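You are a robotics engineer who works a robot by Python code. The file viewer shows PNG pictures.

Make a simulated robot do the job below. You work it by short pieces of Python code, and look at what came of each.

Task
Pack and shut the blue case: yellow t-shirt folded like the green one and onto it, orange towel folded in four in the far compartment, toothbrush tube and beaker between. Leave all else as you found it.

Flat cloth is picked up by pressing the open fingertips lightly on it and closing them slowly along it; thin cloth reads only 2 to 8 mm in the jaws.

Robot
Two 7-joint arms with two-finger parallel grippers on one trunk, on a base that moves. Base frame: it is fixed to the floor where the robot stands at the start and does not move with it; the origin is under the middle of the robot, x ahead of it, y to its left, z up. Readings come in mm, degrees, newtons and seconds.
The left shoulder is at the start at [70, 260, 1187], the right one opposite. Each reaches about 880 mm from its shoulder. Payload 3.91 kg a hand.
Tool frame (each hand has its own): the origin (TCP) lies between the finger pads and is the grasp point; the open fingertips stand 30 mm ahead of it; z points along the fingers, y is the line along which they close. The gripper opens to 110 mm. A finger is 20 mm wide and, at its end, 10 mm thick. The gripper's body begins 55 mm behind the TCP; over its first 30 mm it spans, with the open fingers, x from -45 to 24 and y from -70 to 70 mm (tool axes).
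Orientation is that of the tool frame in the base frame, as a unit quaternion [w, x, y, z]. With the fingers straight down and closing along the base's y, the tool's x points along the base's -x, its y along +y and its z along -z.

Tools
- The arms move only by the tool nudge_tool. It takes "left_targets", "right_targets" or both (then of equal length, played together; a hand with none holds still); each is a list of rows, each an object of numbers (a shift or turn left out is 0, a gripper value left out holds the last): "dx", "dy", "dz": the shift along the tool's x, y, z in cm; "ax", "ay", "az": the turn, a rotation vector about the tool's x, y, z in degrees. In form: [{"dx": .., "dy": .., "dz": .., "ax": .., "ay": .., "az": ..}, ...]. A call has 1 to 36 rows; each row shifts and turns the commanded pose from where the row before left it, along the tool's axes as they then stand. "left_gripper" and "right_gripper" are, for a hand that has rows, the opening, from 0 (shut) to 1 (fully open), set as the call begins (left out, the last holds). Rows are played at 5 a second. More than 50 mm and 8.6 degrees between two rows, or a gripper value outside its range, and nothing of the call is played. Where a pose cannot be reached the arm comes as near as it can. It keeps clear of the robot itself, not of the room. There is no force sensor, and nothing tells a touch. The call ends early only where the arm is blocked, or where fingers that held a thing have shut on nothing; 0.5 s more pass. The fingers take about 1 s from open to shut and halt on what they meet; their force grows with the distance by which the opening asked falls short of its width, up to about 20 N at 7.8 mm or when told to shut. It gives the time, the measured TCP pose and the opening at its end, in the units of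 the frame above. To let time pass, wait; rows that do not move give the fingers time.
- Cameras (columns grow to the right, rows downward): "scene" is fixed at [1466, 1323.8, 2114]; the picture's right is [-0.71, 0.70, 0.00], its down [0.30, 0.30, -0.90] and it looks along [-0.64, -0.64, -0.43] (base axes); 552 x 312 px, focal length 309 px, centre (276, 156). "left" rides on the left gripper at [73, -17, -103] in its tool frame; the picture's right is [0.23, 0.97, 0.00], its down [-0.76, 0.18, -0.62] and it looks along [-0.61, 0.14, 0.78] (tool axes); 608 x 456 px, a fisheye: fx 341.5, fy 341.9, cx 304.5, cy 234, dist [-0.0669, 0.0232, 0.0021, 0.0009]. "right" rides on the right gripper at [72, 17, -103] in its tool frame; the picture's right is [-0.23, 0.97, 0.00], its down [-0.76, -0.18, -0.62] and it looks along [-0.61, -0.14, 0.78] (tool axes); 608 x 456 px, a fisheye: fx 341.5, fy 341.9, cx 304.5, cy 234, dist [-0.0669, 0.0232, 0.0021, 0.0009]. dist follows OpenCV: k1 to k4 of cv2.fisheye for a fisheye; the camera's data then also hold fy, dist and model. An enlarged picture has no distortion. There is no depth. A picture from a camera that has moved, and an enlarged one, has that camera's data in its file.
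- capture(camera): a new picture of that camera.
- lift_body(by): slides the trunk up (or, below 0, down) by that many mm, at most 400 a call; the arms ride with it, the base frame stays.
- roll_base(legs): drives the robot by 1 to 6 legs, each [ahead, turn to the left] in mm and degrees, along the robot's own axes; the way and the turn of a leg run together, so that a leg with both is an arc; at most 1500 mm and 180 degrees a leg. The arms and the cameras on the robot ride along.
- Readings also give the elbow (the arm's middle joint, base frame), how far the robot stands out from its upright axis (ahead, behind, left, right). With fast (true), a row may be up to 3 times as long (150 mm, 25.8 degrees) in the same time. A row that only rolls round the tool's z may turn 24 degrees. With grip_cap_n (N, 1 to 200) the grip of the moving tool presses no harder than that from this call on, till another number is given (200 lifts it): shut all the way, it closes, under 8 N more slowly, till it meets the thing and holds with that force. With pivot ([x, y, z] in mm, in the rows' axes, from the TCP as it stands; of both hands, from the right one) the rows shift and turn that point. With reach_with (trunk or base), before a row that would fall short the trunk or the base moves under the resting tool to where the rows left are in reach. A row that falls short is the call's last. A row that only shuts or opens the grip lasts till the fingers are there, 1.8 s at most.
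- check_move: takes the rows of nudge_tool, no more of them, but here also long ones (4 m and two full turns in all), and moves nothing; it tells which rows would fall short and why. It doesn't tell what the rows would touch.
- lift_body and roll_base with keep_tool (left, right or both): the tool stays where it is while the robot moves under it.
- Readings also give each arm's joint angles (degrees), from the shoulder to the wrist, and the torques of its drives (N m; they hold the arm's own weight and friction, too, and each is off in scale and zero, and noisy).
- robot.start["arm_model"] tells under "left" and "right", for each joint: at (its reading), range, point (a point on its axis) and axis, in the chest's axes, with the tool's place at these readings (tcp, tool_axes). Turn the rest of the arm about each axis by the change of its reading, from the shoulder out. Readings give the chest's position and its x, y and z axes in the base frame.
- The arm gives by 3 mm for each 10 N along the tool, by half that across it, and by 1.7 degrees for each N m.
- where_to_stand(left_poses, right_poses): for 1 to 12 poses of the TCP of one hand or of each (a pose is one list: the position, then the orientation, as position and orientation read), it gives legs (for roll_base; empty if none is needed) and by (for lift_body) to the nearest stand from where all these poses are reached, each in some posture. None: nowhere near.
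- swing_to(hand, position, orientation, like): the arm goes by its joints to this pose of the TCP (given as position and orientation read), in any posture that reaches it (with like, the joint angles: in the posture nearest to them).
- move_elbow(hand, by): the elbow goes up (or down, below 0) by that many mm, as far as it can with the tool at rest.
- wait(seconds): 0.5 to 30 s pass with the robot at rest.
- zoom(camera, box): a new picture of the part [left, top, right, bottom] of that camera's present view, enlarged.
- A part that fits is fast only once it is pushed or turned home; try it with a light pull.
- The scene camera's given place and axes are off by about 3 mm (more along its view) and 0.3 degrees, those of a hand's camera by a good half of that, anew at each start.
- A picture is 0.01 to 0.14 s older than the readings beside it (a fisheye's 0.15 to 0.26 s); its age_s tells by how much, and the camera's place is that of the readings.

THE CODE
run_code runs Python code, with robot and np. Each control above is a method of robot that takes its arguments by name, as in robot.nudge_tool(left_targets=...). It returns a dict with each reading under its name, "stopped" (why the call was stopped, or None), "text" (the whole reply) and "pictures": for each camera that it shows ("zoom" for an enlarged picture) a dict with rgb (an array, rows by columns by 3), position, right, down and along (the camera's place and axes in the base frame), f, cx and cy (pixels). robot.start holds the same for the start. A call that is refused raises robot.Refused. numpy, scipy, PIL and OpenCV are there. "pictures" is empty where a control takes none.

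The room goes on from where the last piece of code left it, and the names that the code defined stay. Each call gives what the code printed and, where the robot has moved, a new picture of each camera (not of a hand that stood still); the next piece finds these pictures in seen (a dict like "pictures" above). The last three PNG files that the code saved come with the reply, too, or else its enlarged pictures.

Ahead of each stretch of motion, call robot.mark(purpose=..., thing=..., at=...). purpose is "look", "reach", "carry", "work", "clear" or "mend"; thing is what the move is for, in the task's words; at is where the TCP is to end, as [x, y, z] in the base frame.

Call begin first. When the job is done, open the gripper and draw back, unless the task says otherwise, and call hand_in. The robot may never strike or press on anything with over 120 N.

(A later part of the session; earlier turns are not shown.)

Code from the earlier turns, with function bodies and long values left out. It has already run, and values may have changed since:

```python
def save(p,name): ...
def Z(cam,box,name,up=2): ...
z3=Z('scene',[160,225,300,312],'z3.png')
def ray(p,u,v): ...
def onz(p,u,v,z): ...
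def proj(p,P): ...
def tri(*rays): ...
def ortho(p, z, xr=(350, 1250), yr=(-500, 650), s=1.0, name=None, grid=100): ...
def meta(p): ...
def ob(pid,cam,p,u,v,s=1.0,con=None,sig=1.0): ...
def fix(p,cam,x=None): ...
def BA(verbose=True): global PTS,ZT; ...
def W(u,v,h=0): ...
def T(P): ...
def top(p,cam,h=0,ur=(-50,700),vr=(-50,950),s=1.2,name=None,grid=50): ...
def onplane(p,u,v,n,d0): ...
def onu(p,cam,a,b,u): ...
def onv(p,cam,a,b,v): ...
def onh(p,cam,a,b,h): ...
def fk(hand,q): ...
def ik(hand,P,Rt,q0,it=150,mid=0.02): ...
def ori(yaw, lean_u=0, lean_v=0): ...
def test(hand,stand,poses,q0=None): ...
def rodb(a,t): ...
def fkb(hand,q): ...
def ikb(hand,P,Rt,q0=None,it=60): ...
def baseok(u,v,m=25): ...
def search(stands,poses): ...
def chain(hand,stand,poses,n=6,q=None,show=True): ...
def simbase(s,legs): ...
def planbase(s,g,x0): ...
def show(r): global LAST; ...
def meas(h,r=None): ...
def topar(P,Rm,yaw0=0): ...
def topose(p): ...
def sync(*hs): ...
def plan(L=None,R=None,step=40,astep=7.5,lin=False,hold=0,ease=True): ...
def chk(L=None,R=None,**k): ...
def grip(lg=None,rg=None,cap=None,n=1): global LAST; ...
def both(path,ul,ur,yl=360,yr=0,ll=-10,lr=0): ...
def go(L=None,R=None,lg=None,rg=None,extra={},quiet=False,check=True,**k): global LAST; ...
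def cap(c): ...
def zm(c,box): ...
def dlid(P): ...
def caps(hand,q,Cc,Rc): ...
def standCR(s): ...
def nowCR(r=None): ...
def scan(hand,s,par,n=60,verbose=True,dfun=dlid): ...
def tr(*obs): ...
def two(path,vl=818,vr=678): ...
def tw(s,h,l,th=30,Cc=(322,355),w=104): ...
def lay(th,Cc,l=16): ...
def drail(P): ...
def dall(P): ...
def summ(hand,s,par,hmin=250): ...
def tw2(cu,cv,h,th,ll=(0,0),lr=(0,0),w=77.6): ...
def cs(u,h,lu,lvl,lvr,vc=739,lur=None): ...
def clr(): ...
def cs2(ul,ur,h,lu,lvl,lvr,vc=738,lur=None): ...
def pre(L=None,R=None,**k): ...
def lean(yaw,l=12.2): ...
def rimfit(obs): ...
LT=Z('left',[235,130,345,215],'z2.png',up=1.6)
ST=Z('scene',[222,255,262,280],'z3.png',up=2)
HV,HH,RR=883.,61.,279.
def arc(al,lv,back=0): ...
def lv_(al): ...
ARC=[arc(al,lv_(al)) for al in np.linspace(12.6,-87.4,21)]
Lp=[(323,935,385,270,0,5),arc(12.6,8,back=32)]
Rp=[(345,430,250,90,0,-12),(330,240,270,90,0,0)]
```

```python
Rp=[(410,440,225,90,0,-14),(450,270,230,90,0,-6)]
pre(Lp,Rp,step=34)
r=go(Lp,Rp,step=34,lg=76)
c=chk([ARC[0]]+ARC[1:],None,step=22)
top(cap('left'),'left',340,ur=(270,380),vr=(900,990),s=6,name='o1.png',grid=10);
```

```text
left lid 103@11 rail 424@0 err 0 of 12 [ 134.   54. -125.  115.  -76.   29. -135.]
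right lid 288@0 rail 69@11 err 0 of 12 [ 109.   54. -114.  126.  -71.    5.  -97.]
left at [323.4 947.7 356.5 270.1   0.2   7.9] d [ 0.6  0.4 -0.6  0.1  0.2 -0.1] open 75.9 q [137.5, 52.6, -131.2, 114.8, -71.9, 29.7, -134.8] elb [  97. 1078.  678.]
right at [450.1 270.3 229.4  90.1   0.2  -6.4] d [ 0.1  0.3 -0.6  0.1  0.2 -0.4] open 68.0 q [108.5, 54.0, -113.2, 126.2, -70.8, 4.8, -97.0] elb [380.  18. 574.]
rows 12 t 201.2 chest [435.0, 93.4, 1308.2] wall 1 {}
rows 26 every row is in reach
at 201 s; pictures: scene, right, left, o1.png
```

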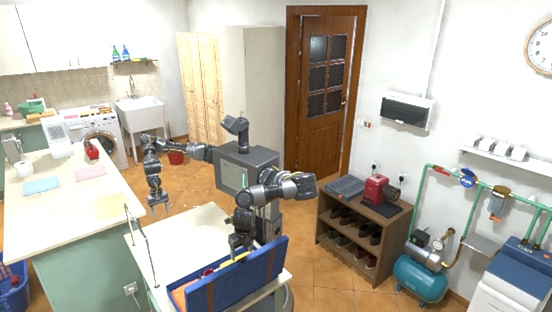

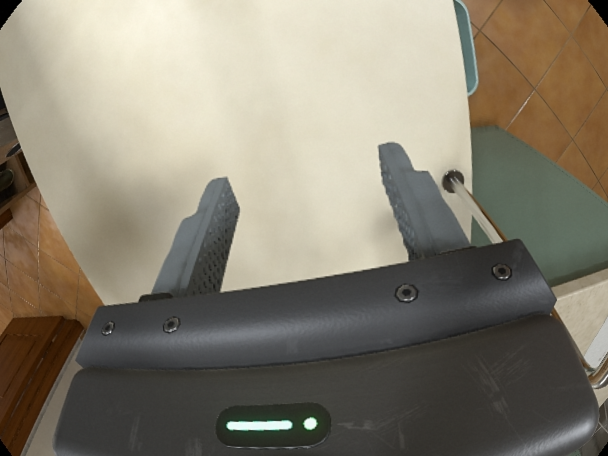

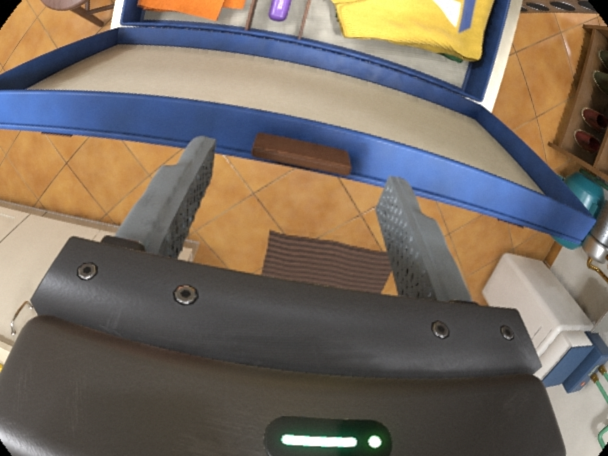

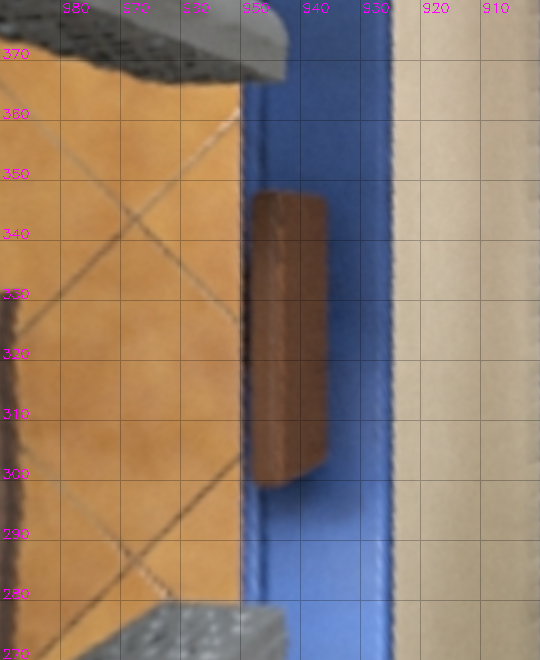

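```python
def arc(al,lv,back=0):
    a=np.radians(al);l=np.radians(lv)
    return (323.2,HV+RR*np.sin(a)-(8-back)*np.sin(l),HH+RR*np.cos(a)-(8-back)*np.cos(l),270,0,lv)
r=go([arc(12.6,8)],None,step=12)
r=grip(0,None,cap=10)
a=Z('left',[220,100,400,240],'z1.png',up=1.3)
```

```text
left at [323.8 943.3 325.  270.1   0.2   7.9] d [ 0.6  0.5 -0.4  0.1  0.2 -0.1] open 75.9 q [133.3, 53.3, -131.1, 116.5, -69.2, 25.4, -133.2] elb [ 105. 1083.  662.]
rows 4 t 202.4 chest [435.1, 93.3, 1308.2] wall 1 {}
left d [-0.4  0.1 -0.4  0.1  0.2  0.2] open 49.7
right d [ 0.1  0.6 -0.5  0.1 -0.  -0.3] open 68.0
t 204.2 None []
at 204 s; pictures: scene, left, z1.png
```

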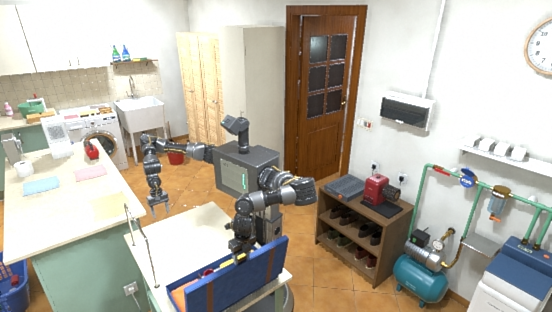

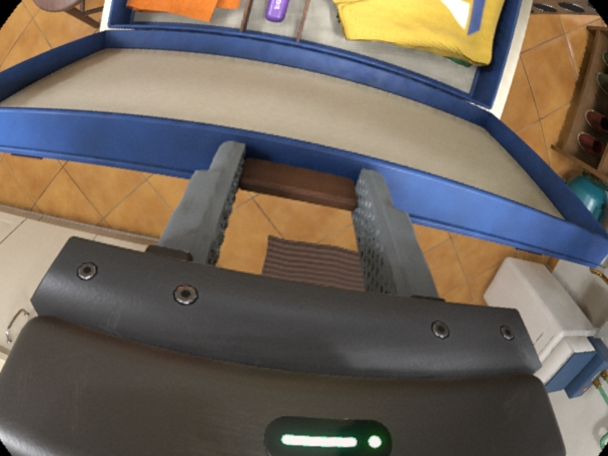

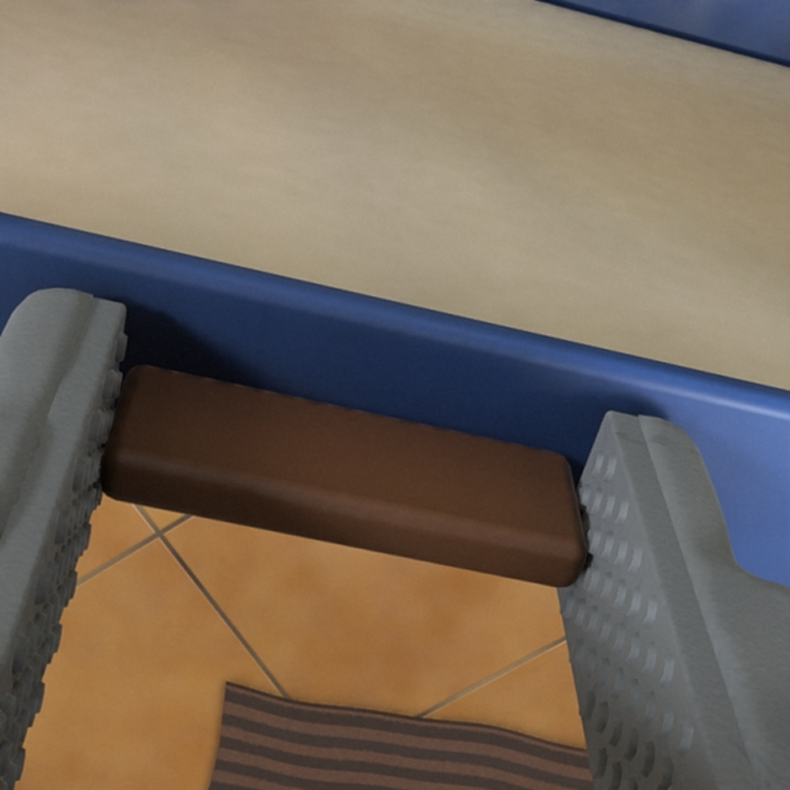

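```python
robot.mark(purpose='work',thing='blue case',at=W(323,594,93).round(0).tolist())
r=go([arc(al,lv_(al)) for al in np.linspace(12.6,-48,14)[1:]],None,step=19)
a=Z('left',[220,100,400,240],'z1.png',up=1.3)
c=Z('scene',[150,200,300,312],'z3.png',up=2)
```

```text
left at [323.4 677.4 240.2 270.1  -0.  -14.2] d [ 0.2 -0.2  0.3  0.1 -0.  -0.4] open 50.0 q [117.5, -1.3, -119.1, 124.7, -64.6, 11.8, -73.0] elb [320. 797. 670.]
rows 17 t 208.0 chest [434.7, 92.3, 1308.5] wall 5 {}
at 208 s; pictures: scene, left, z1.png, z3.png
```

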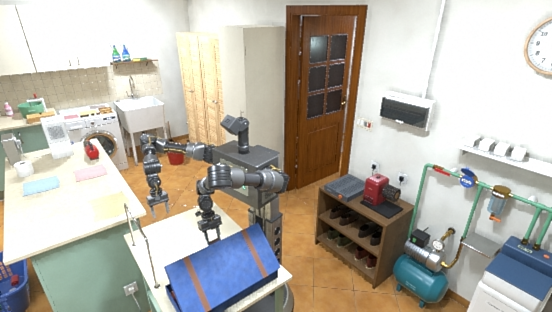

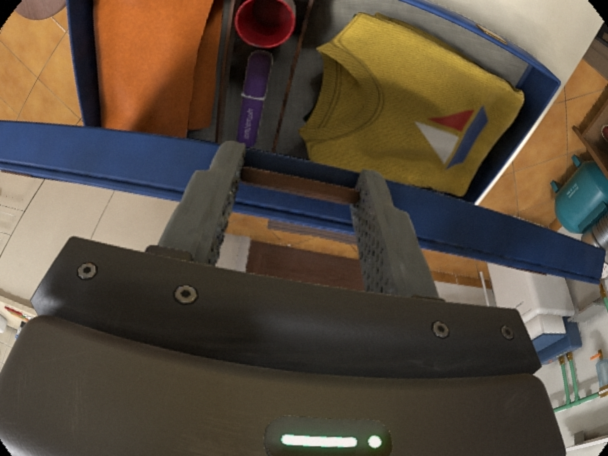

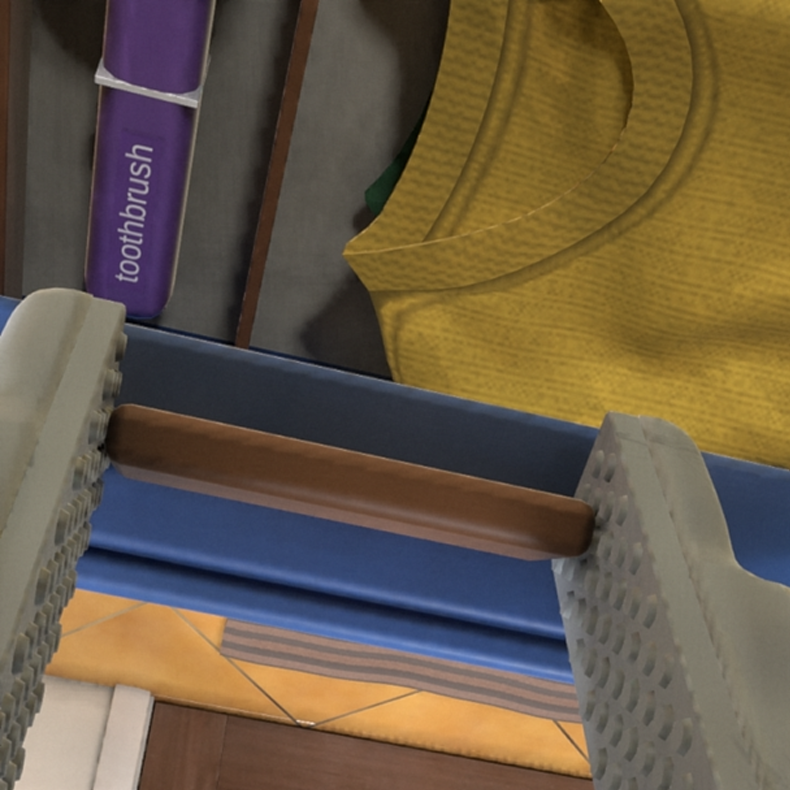

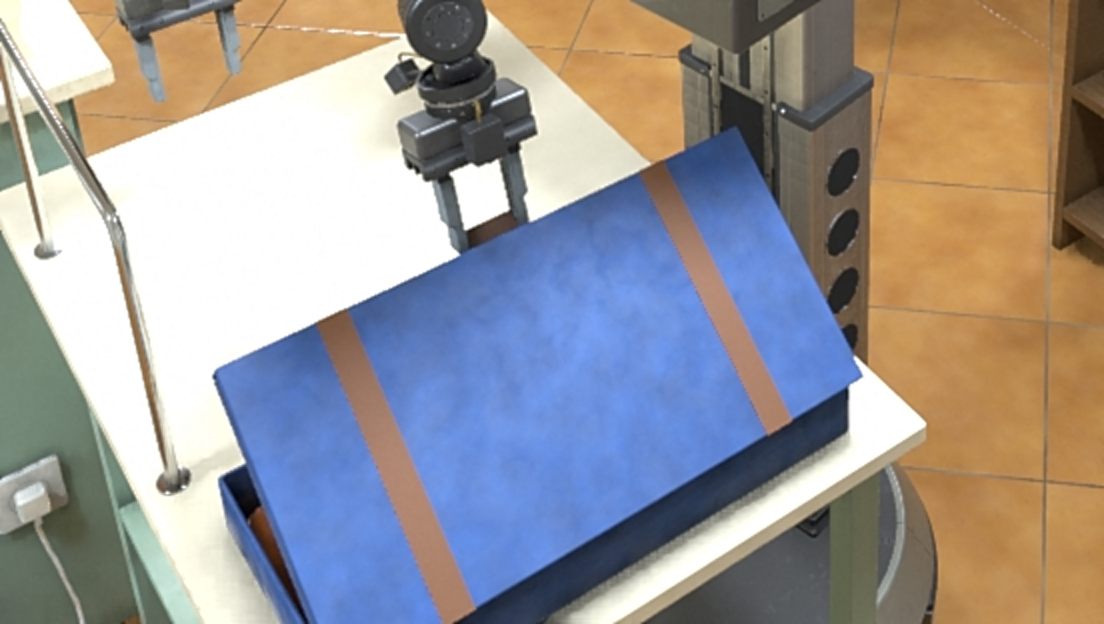

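```python
r=go([arc(al,lv_(al)) for al in np.linspace(-48,-83,9)[1:]],None,step=18,quiet=True)
r=go([arc(-87.4,lv_(-87.4))],None,step=6)
a=Z('left',[200,90,420,250],'z1.png',up=1.3)
c=Z('scene',[150,220,300,312],'z3.png',up=2)
```

```text
left at [323.5 608.7  68.6 269.9   0.1 -28.2] d [ 0.3  0.6  2.  -0.1  0.1 -0.2] open 50.0 q [85.6, -23.5, -126.3, 91.1, -82.9, 1.7, -77.1] elb [342. 660. 464.]
rows 5 t 212.1 chest [434.6, 92.9, 1309.1] wall 2 {}
at 212 s; pictures: scene, left, z1.png, z3.png
```

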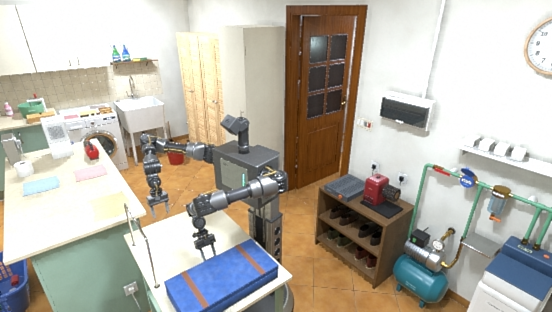

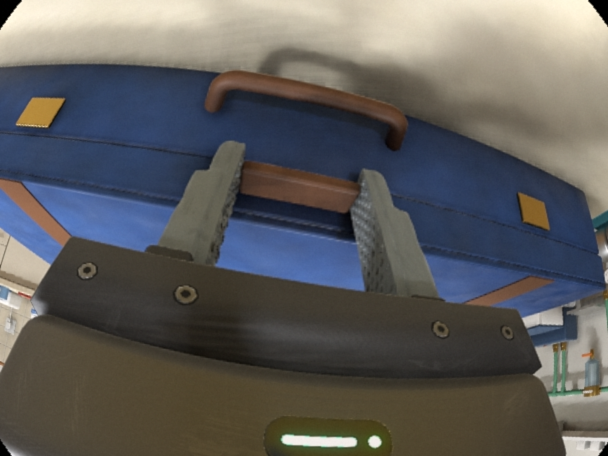

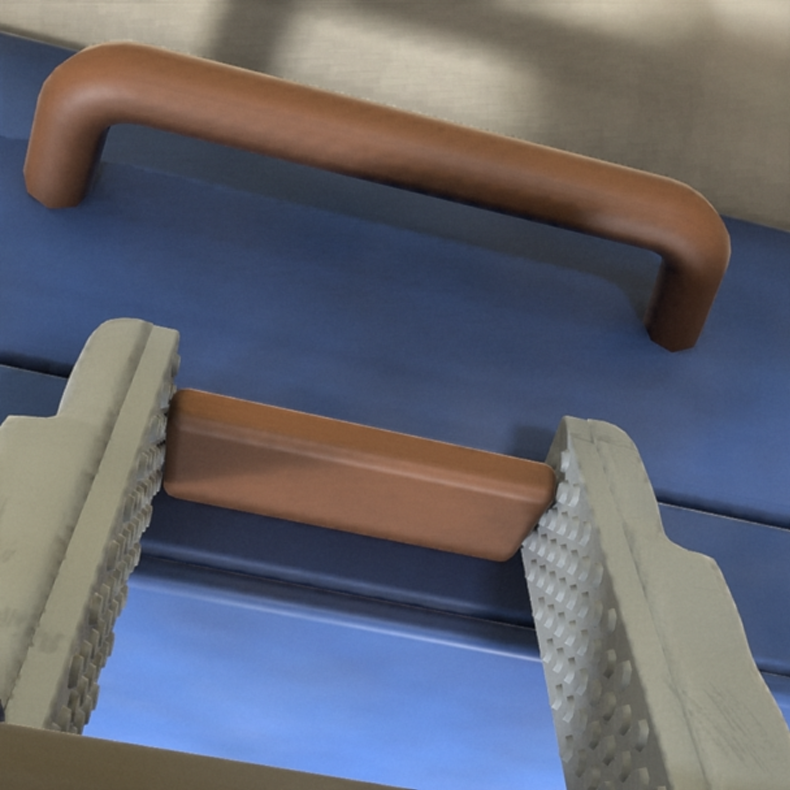

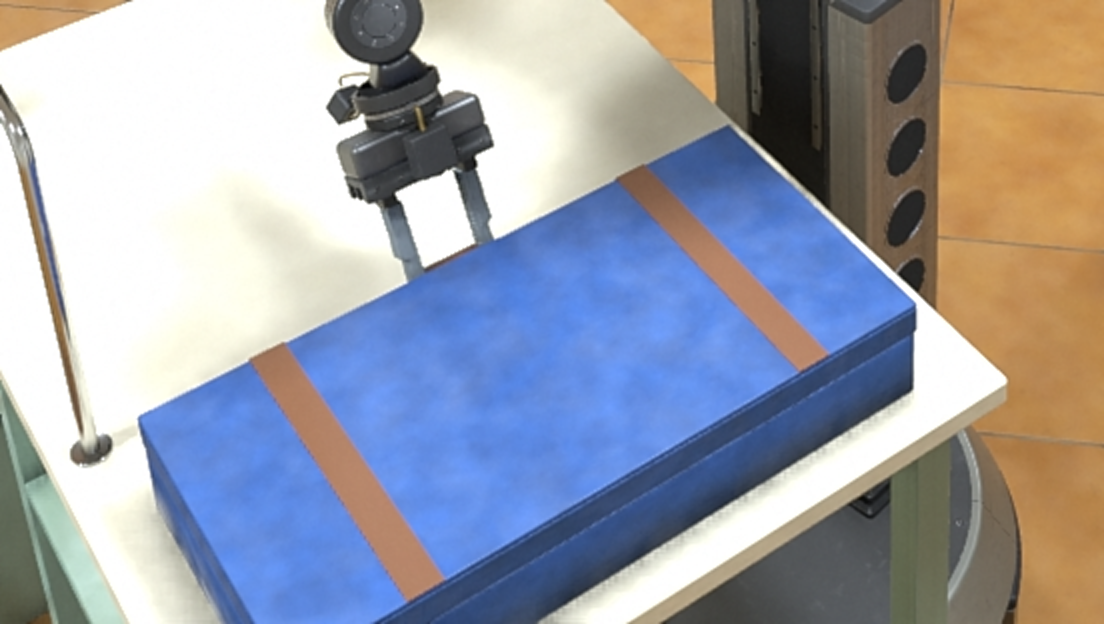

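```python
robot.mark(purpose='clear',thing='blue case',at=W(340,570,290).round(0).tolist())
r=grip(100,None)
sync('left')
r=go([(324,590,110,270,0,-24),(345,575,260,270,0,-10)],None,step=28)
a=Z('left',[20,60,600,280],'z1.png',up=2)
c=Z('scene',[115,195,295,312],'z3.png',up=2.5)
```

```text
left d [-0.1  0.5 -0.4 -0.1  0.  -0.3] open 99.9
right d [ 0.1 -0.  -0.3  0.1 -0.  -0.3] open 68.0
t 213.1 None []
left at [345.5 575.9 261.  269.9   0.   -9.7] d [ 0.5  0.9  1.  -0.1  0.   0.3] open 99.9 q [115.5, -9.4, -109.3, 111.4, -68.8, 18.1, -74.5] elb [327. 742. 658.]
rows 9 t 215.4 chest [434.9, 92.7, 1309.2] wall 1 {}
at 215 s; pictures: scene, left, z1.png, z3.png
```

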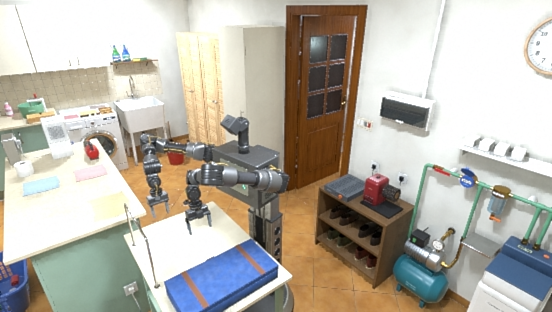

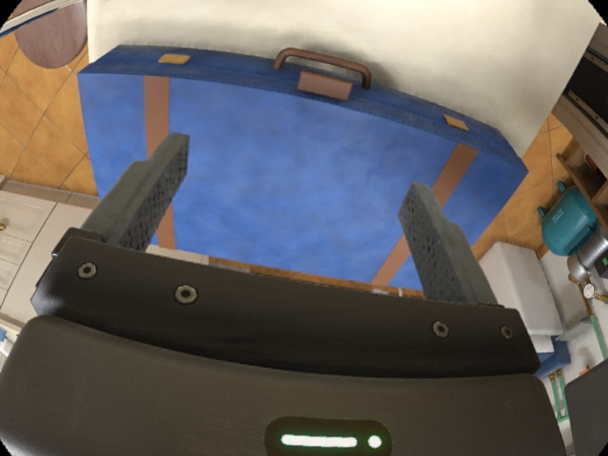

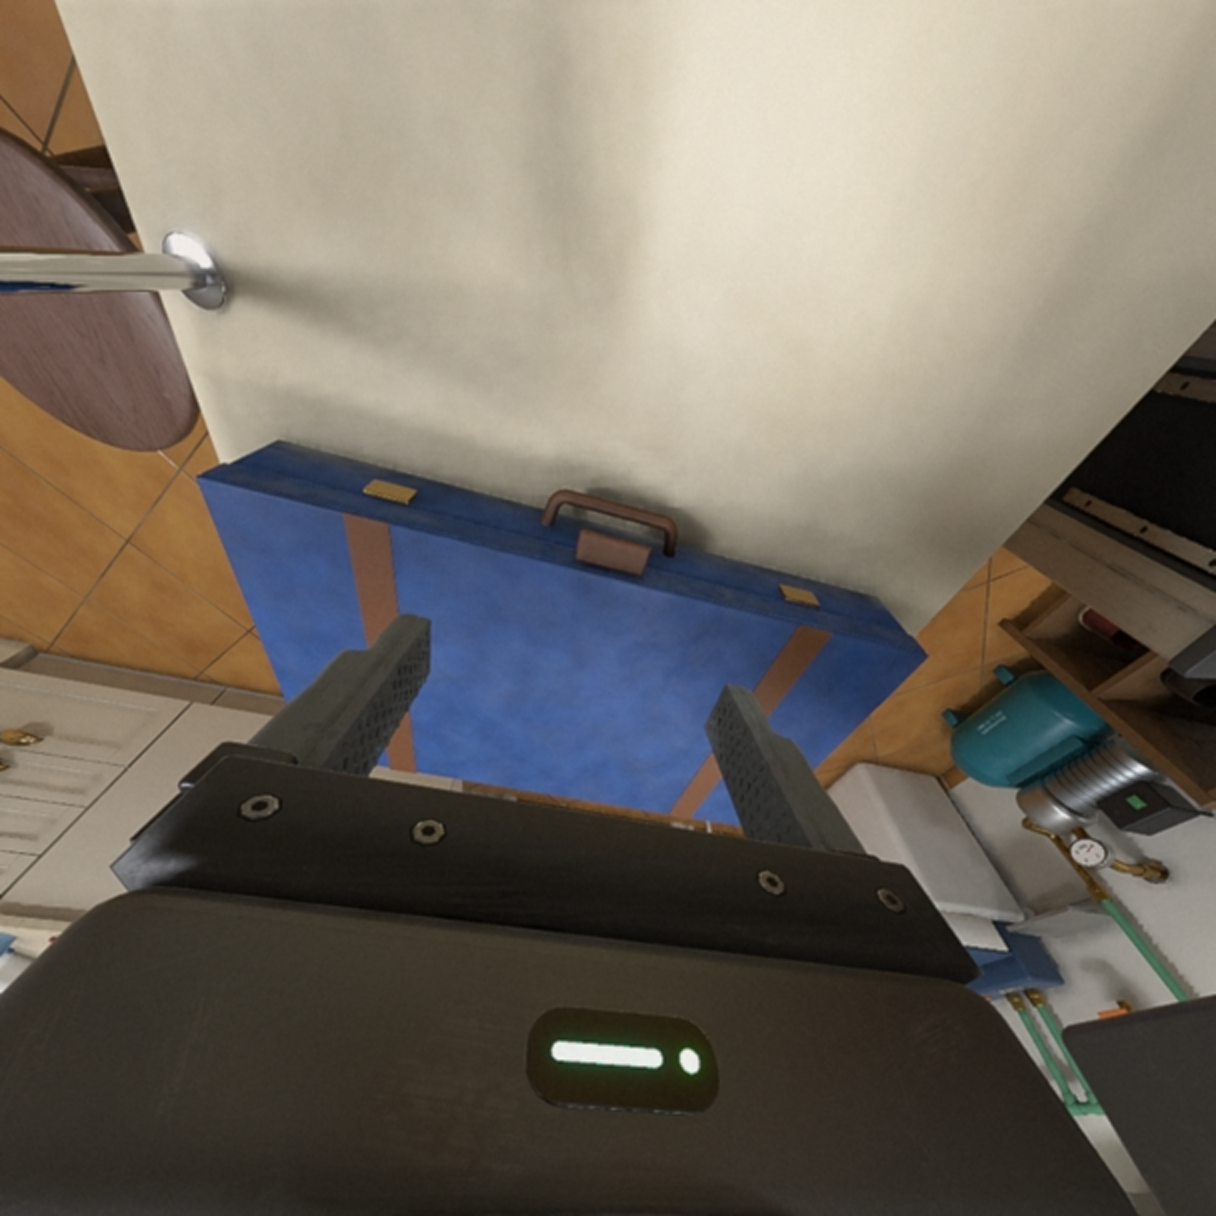

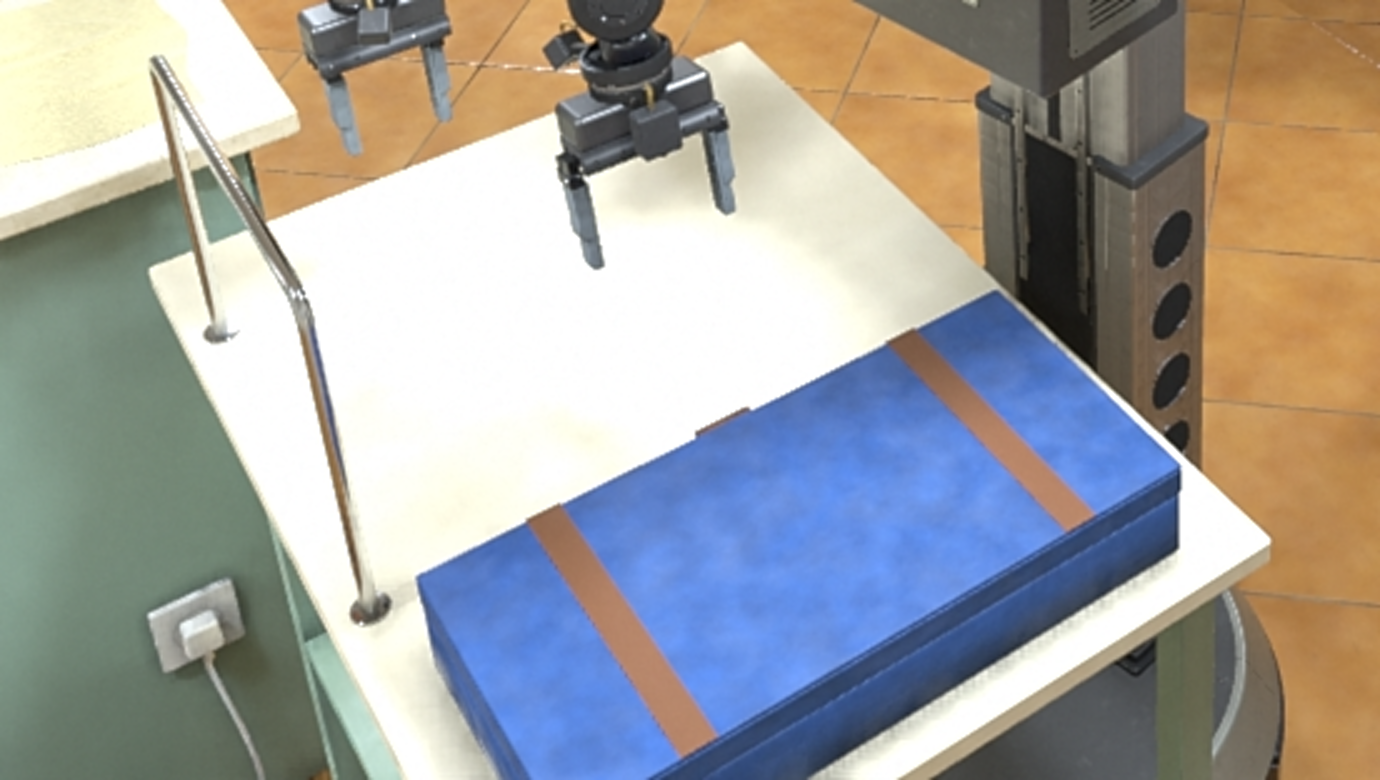

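Request:
hand_in()

```text
Handed in.
```

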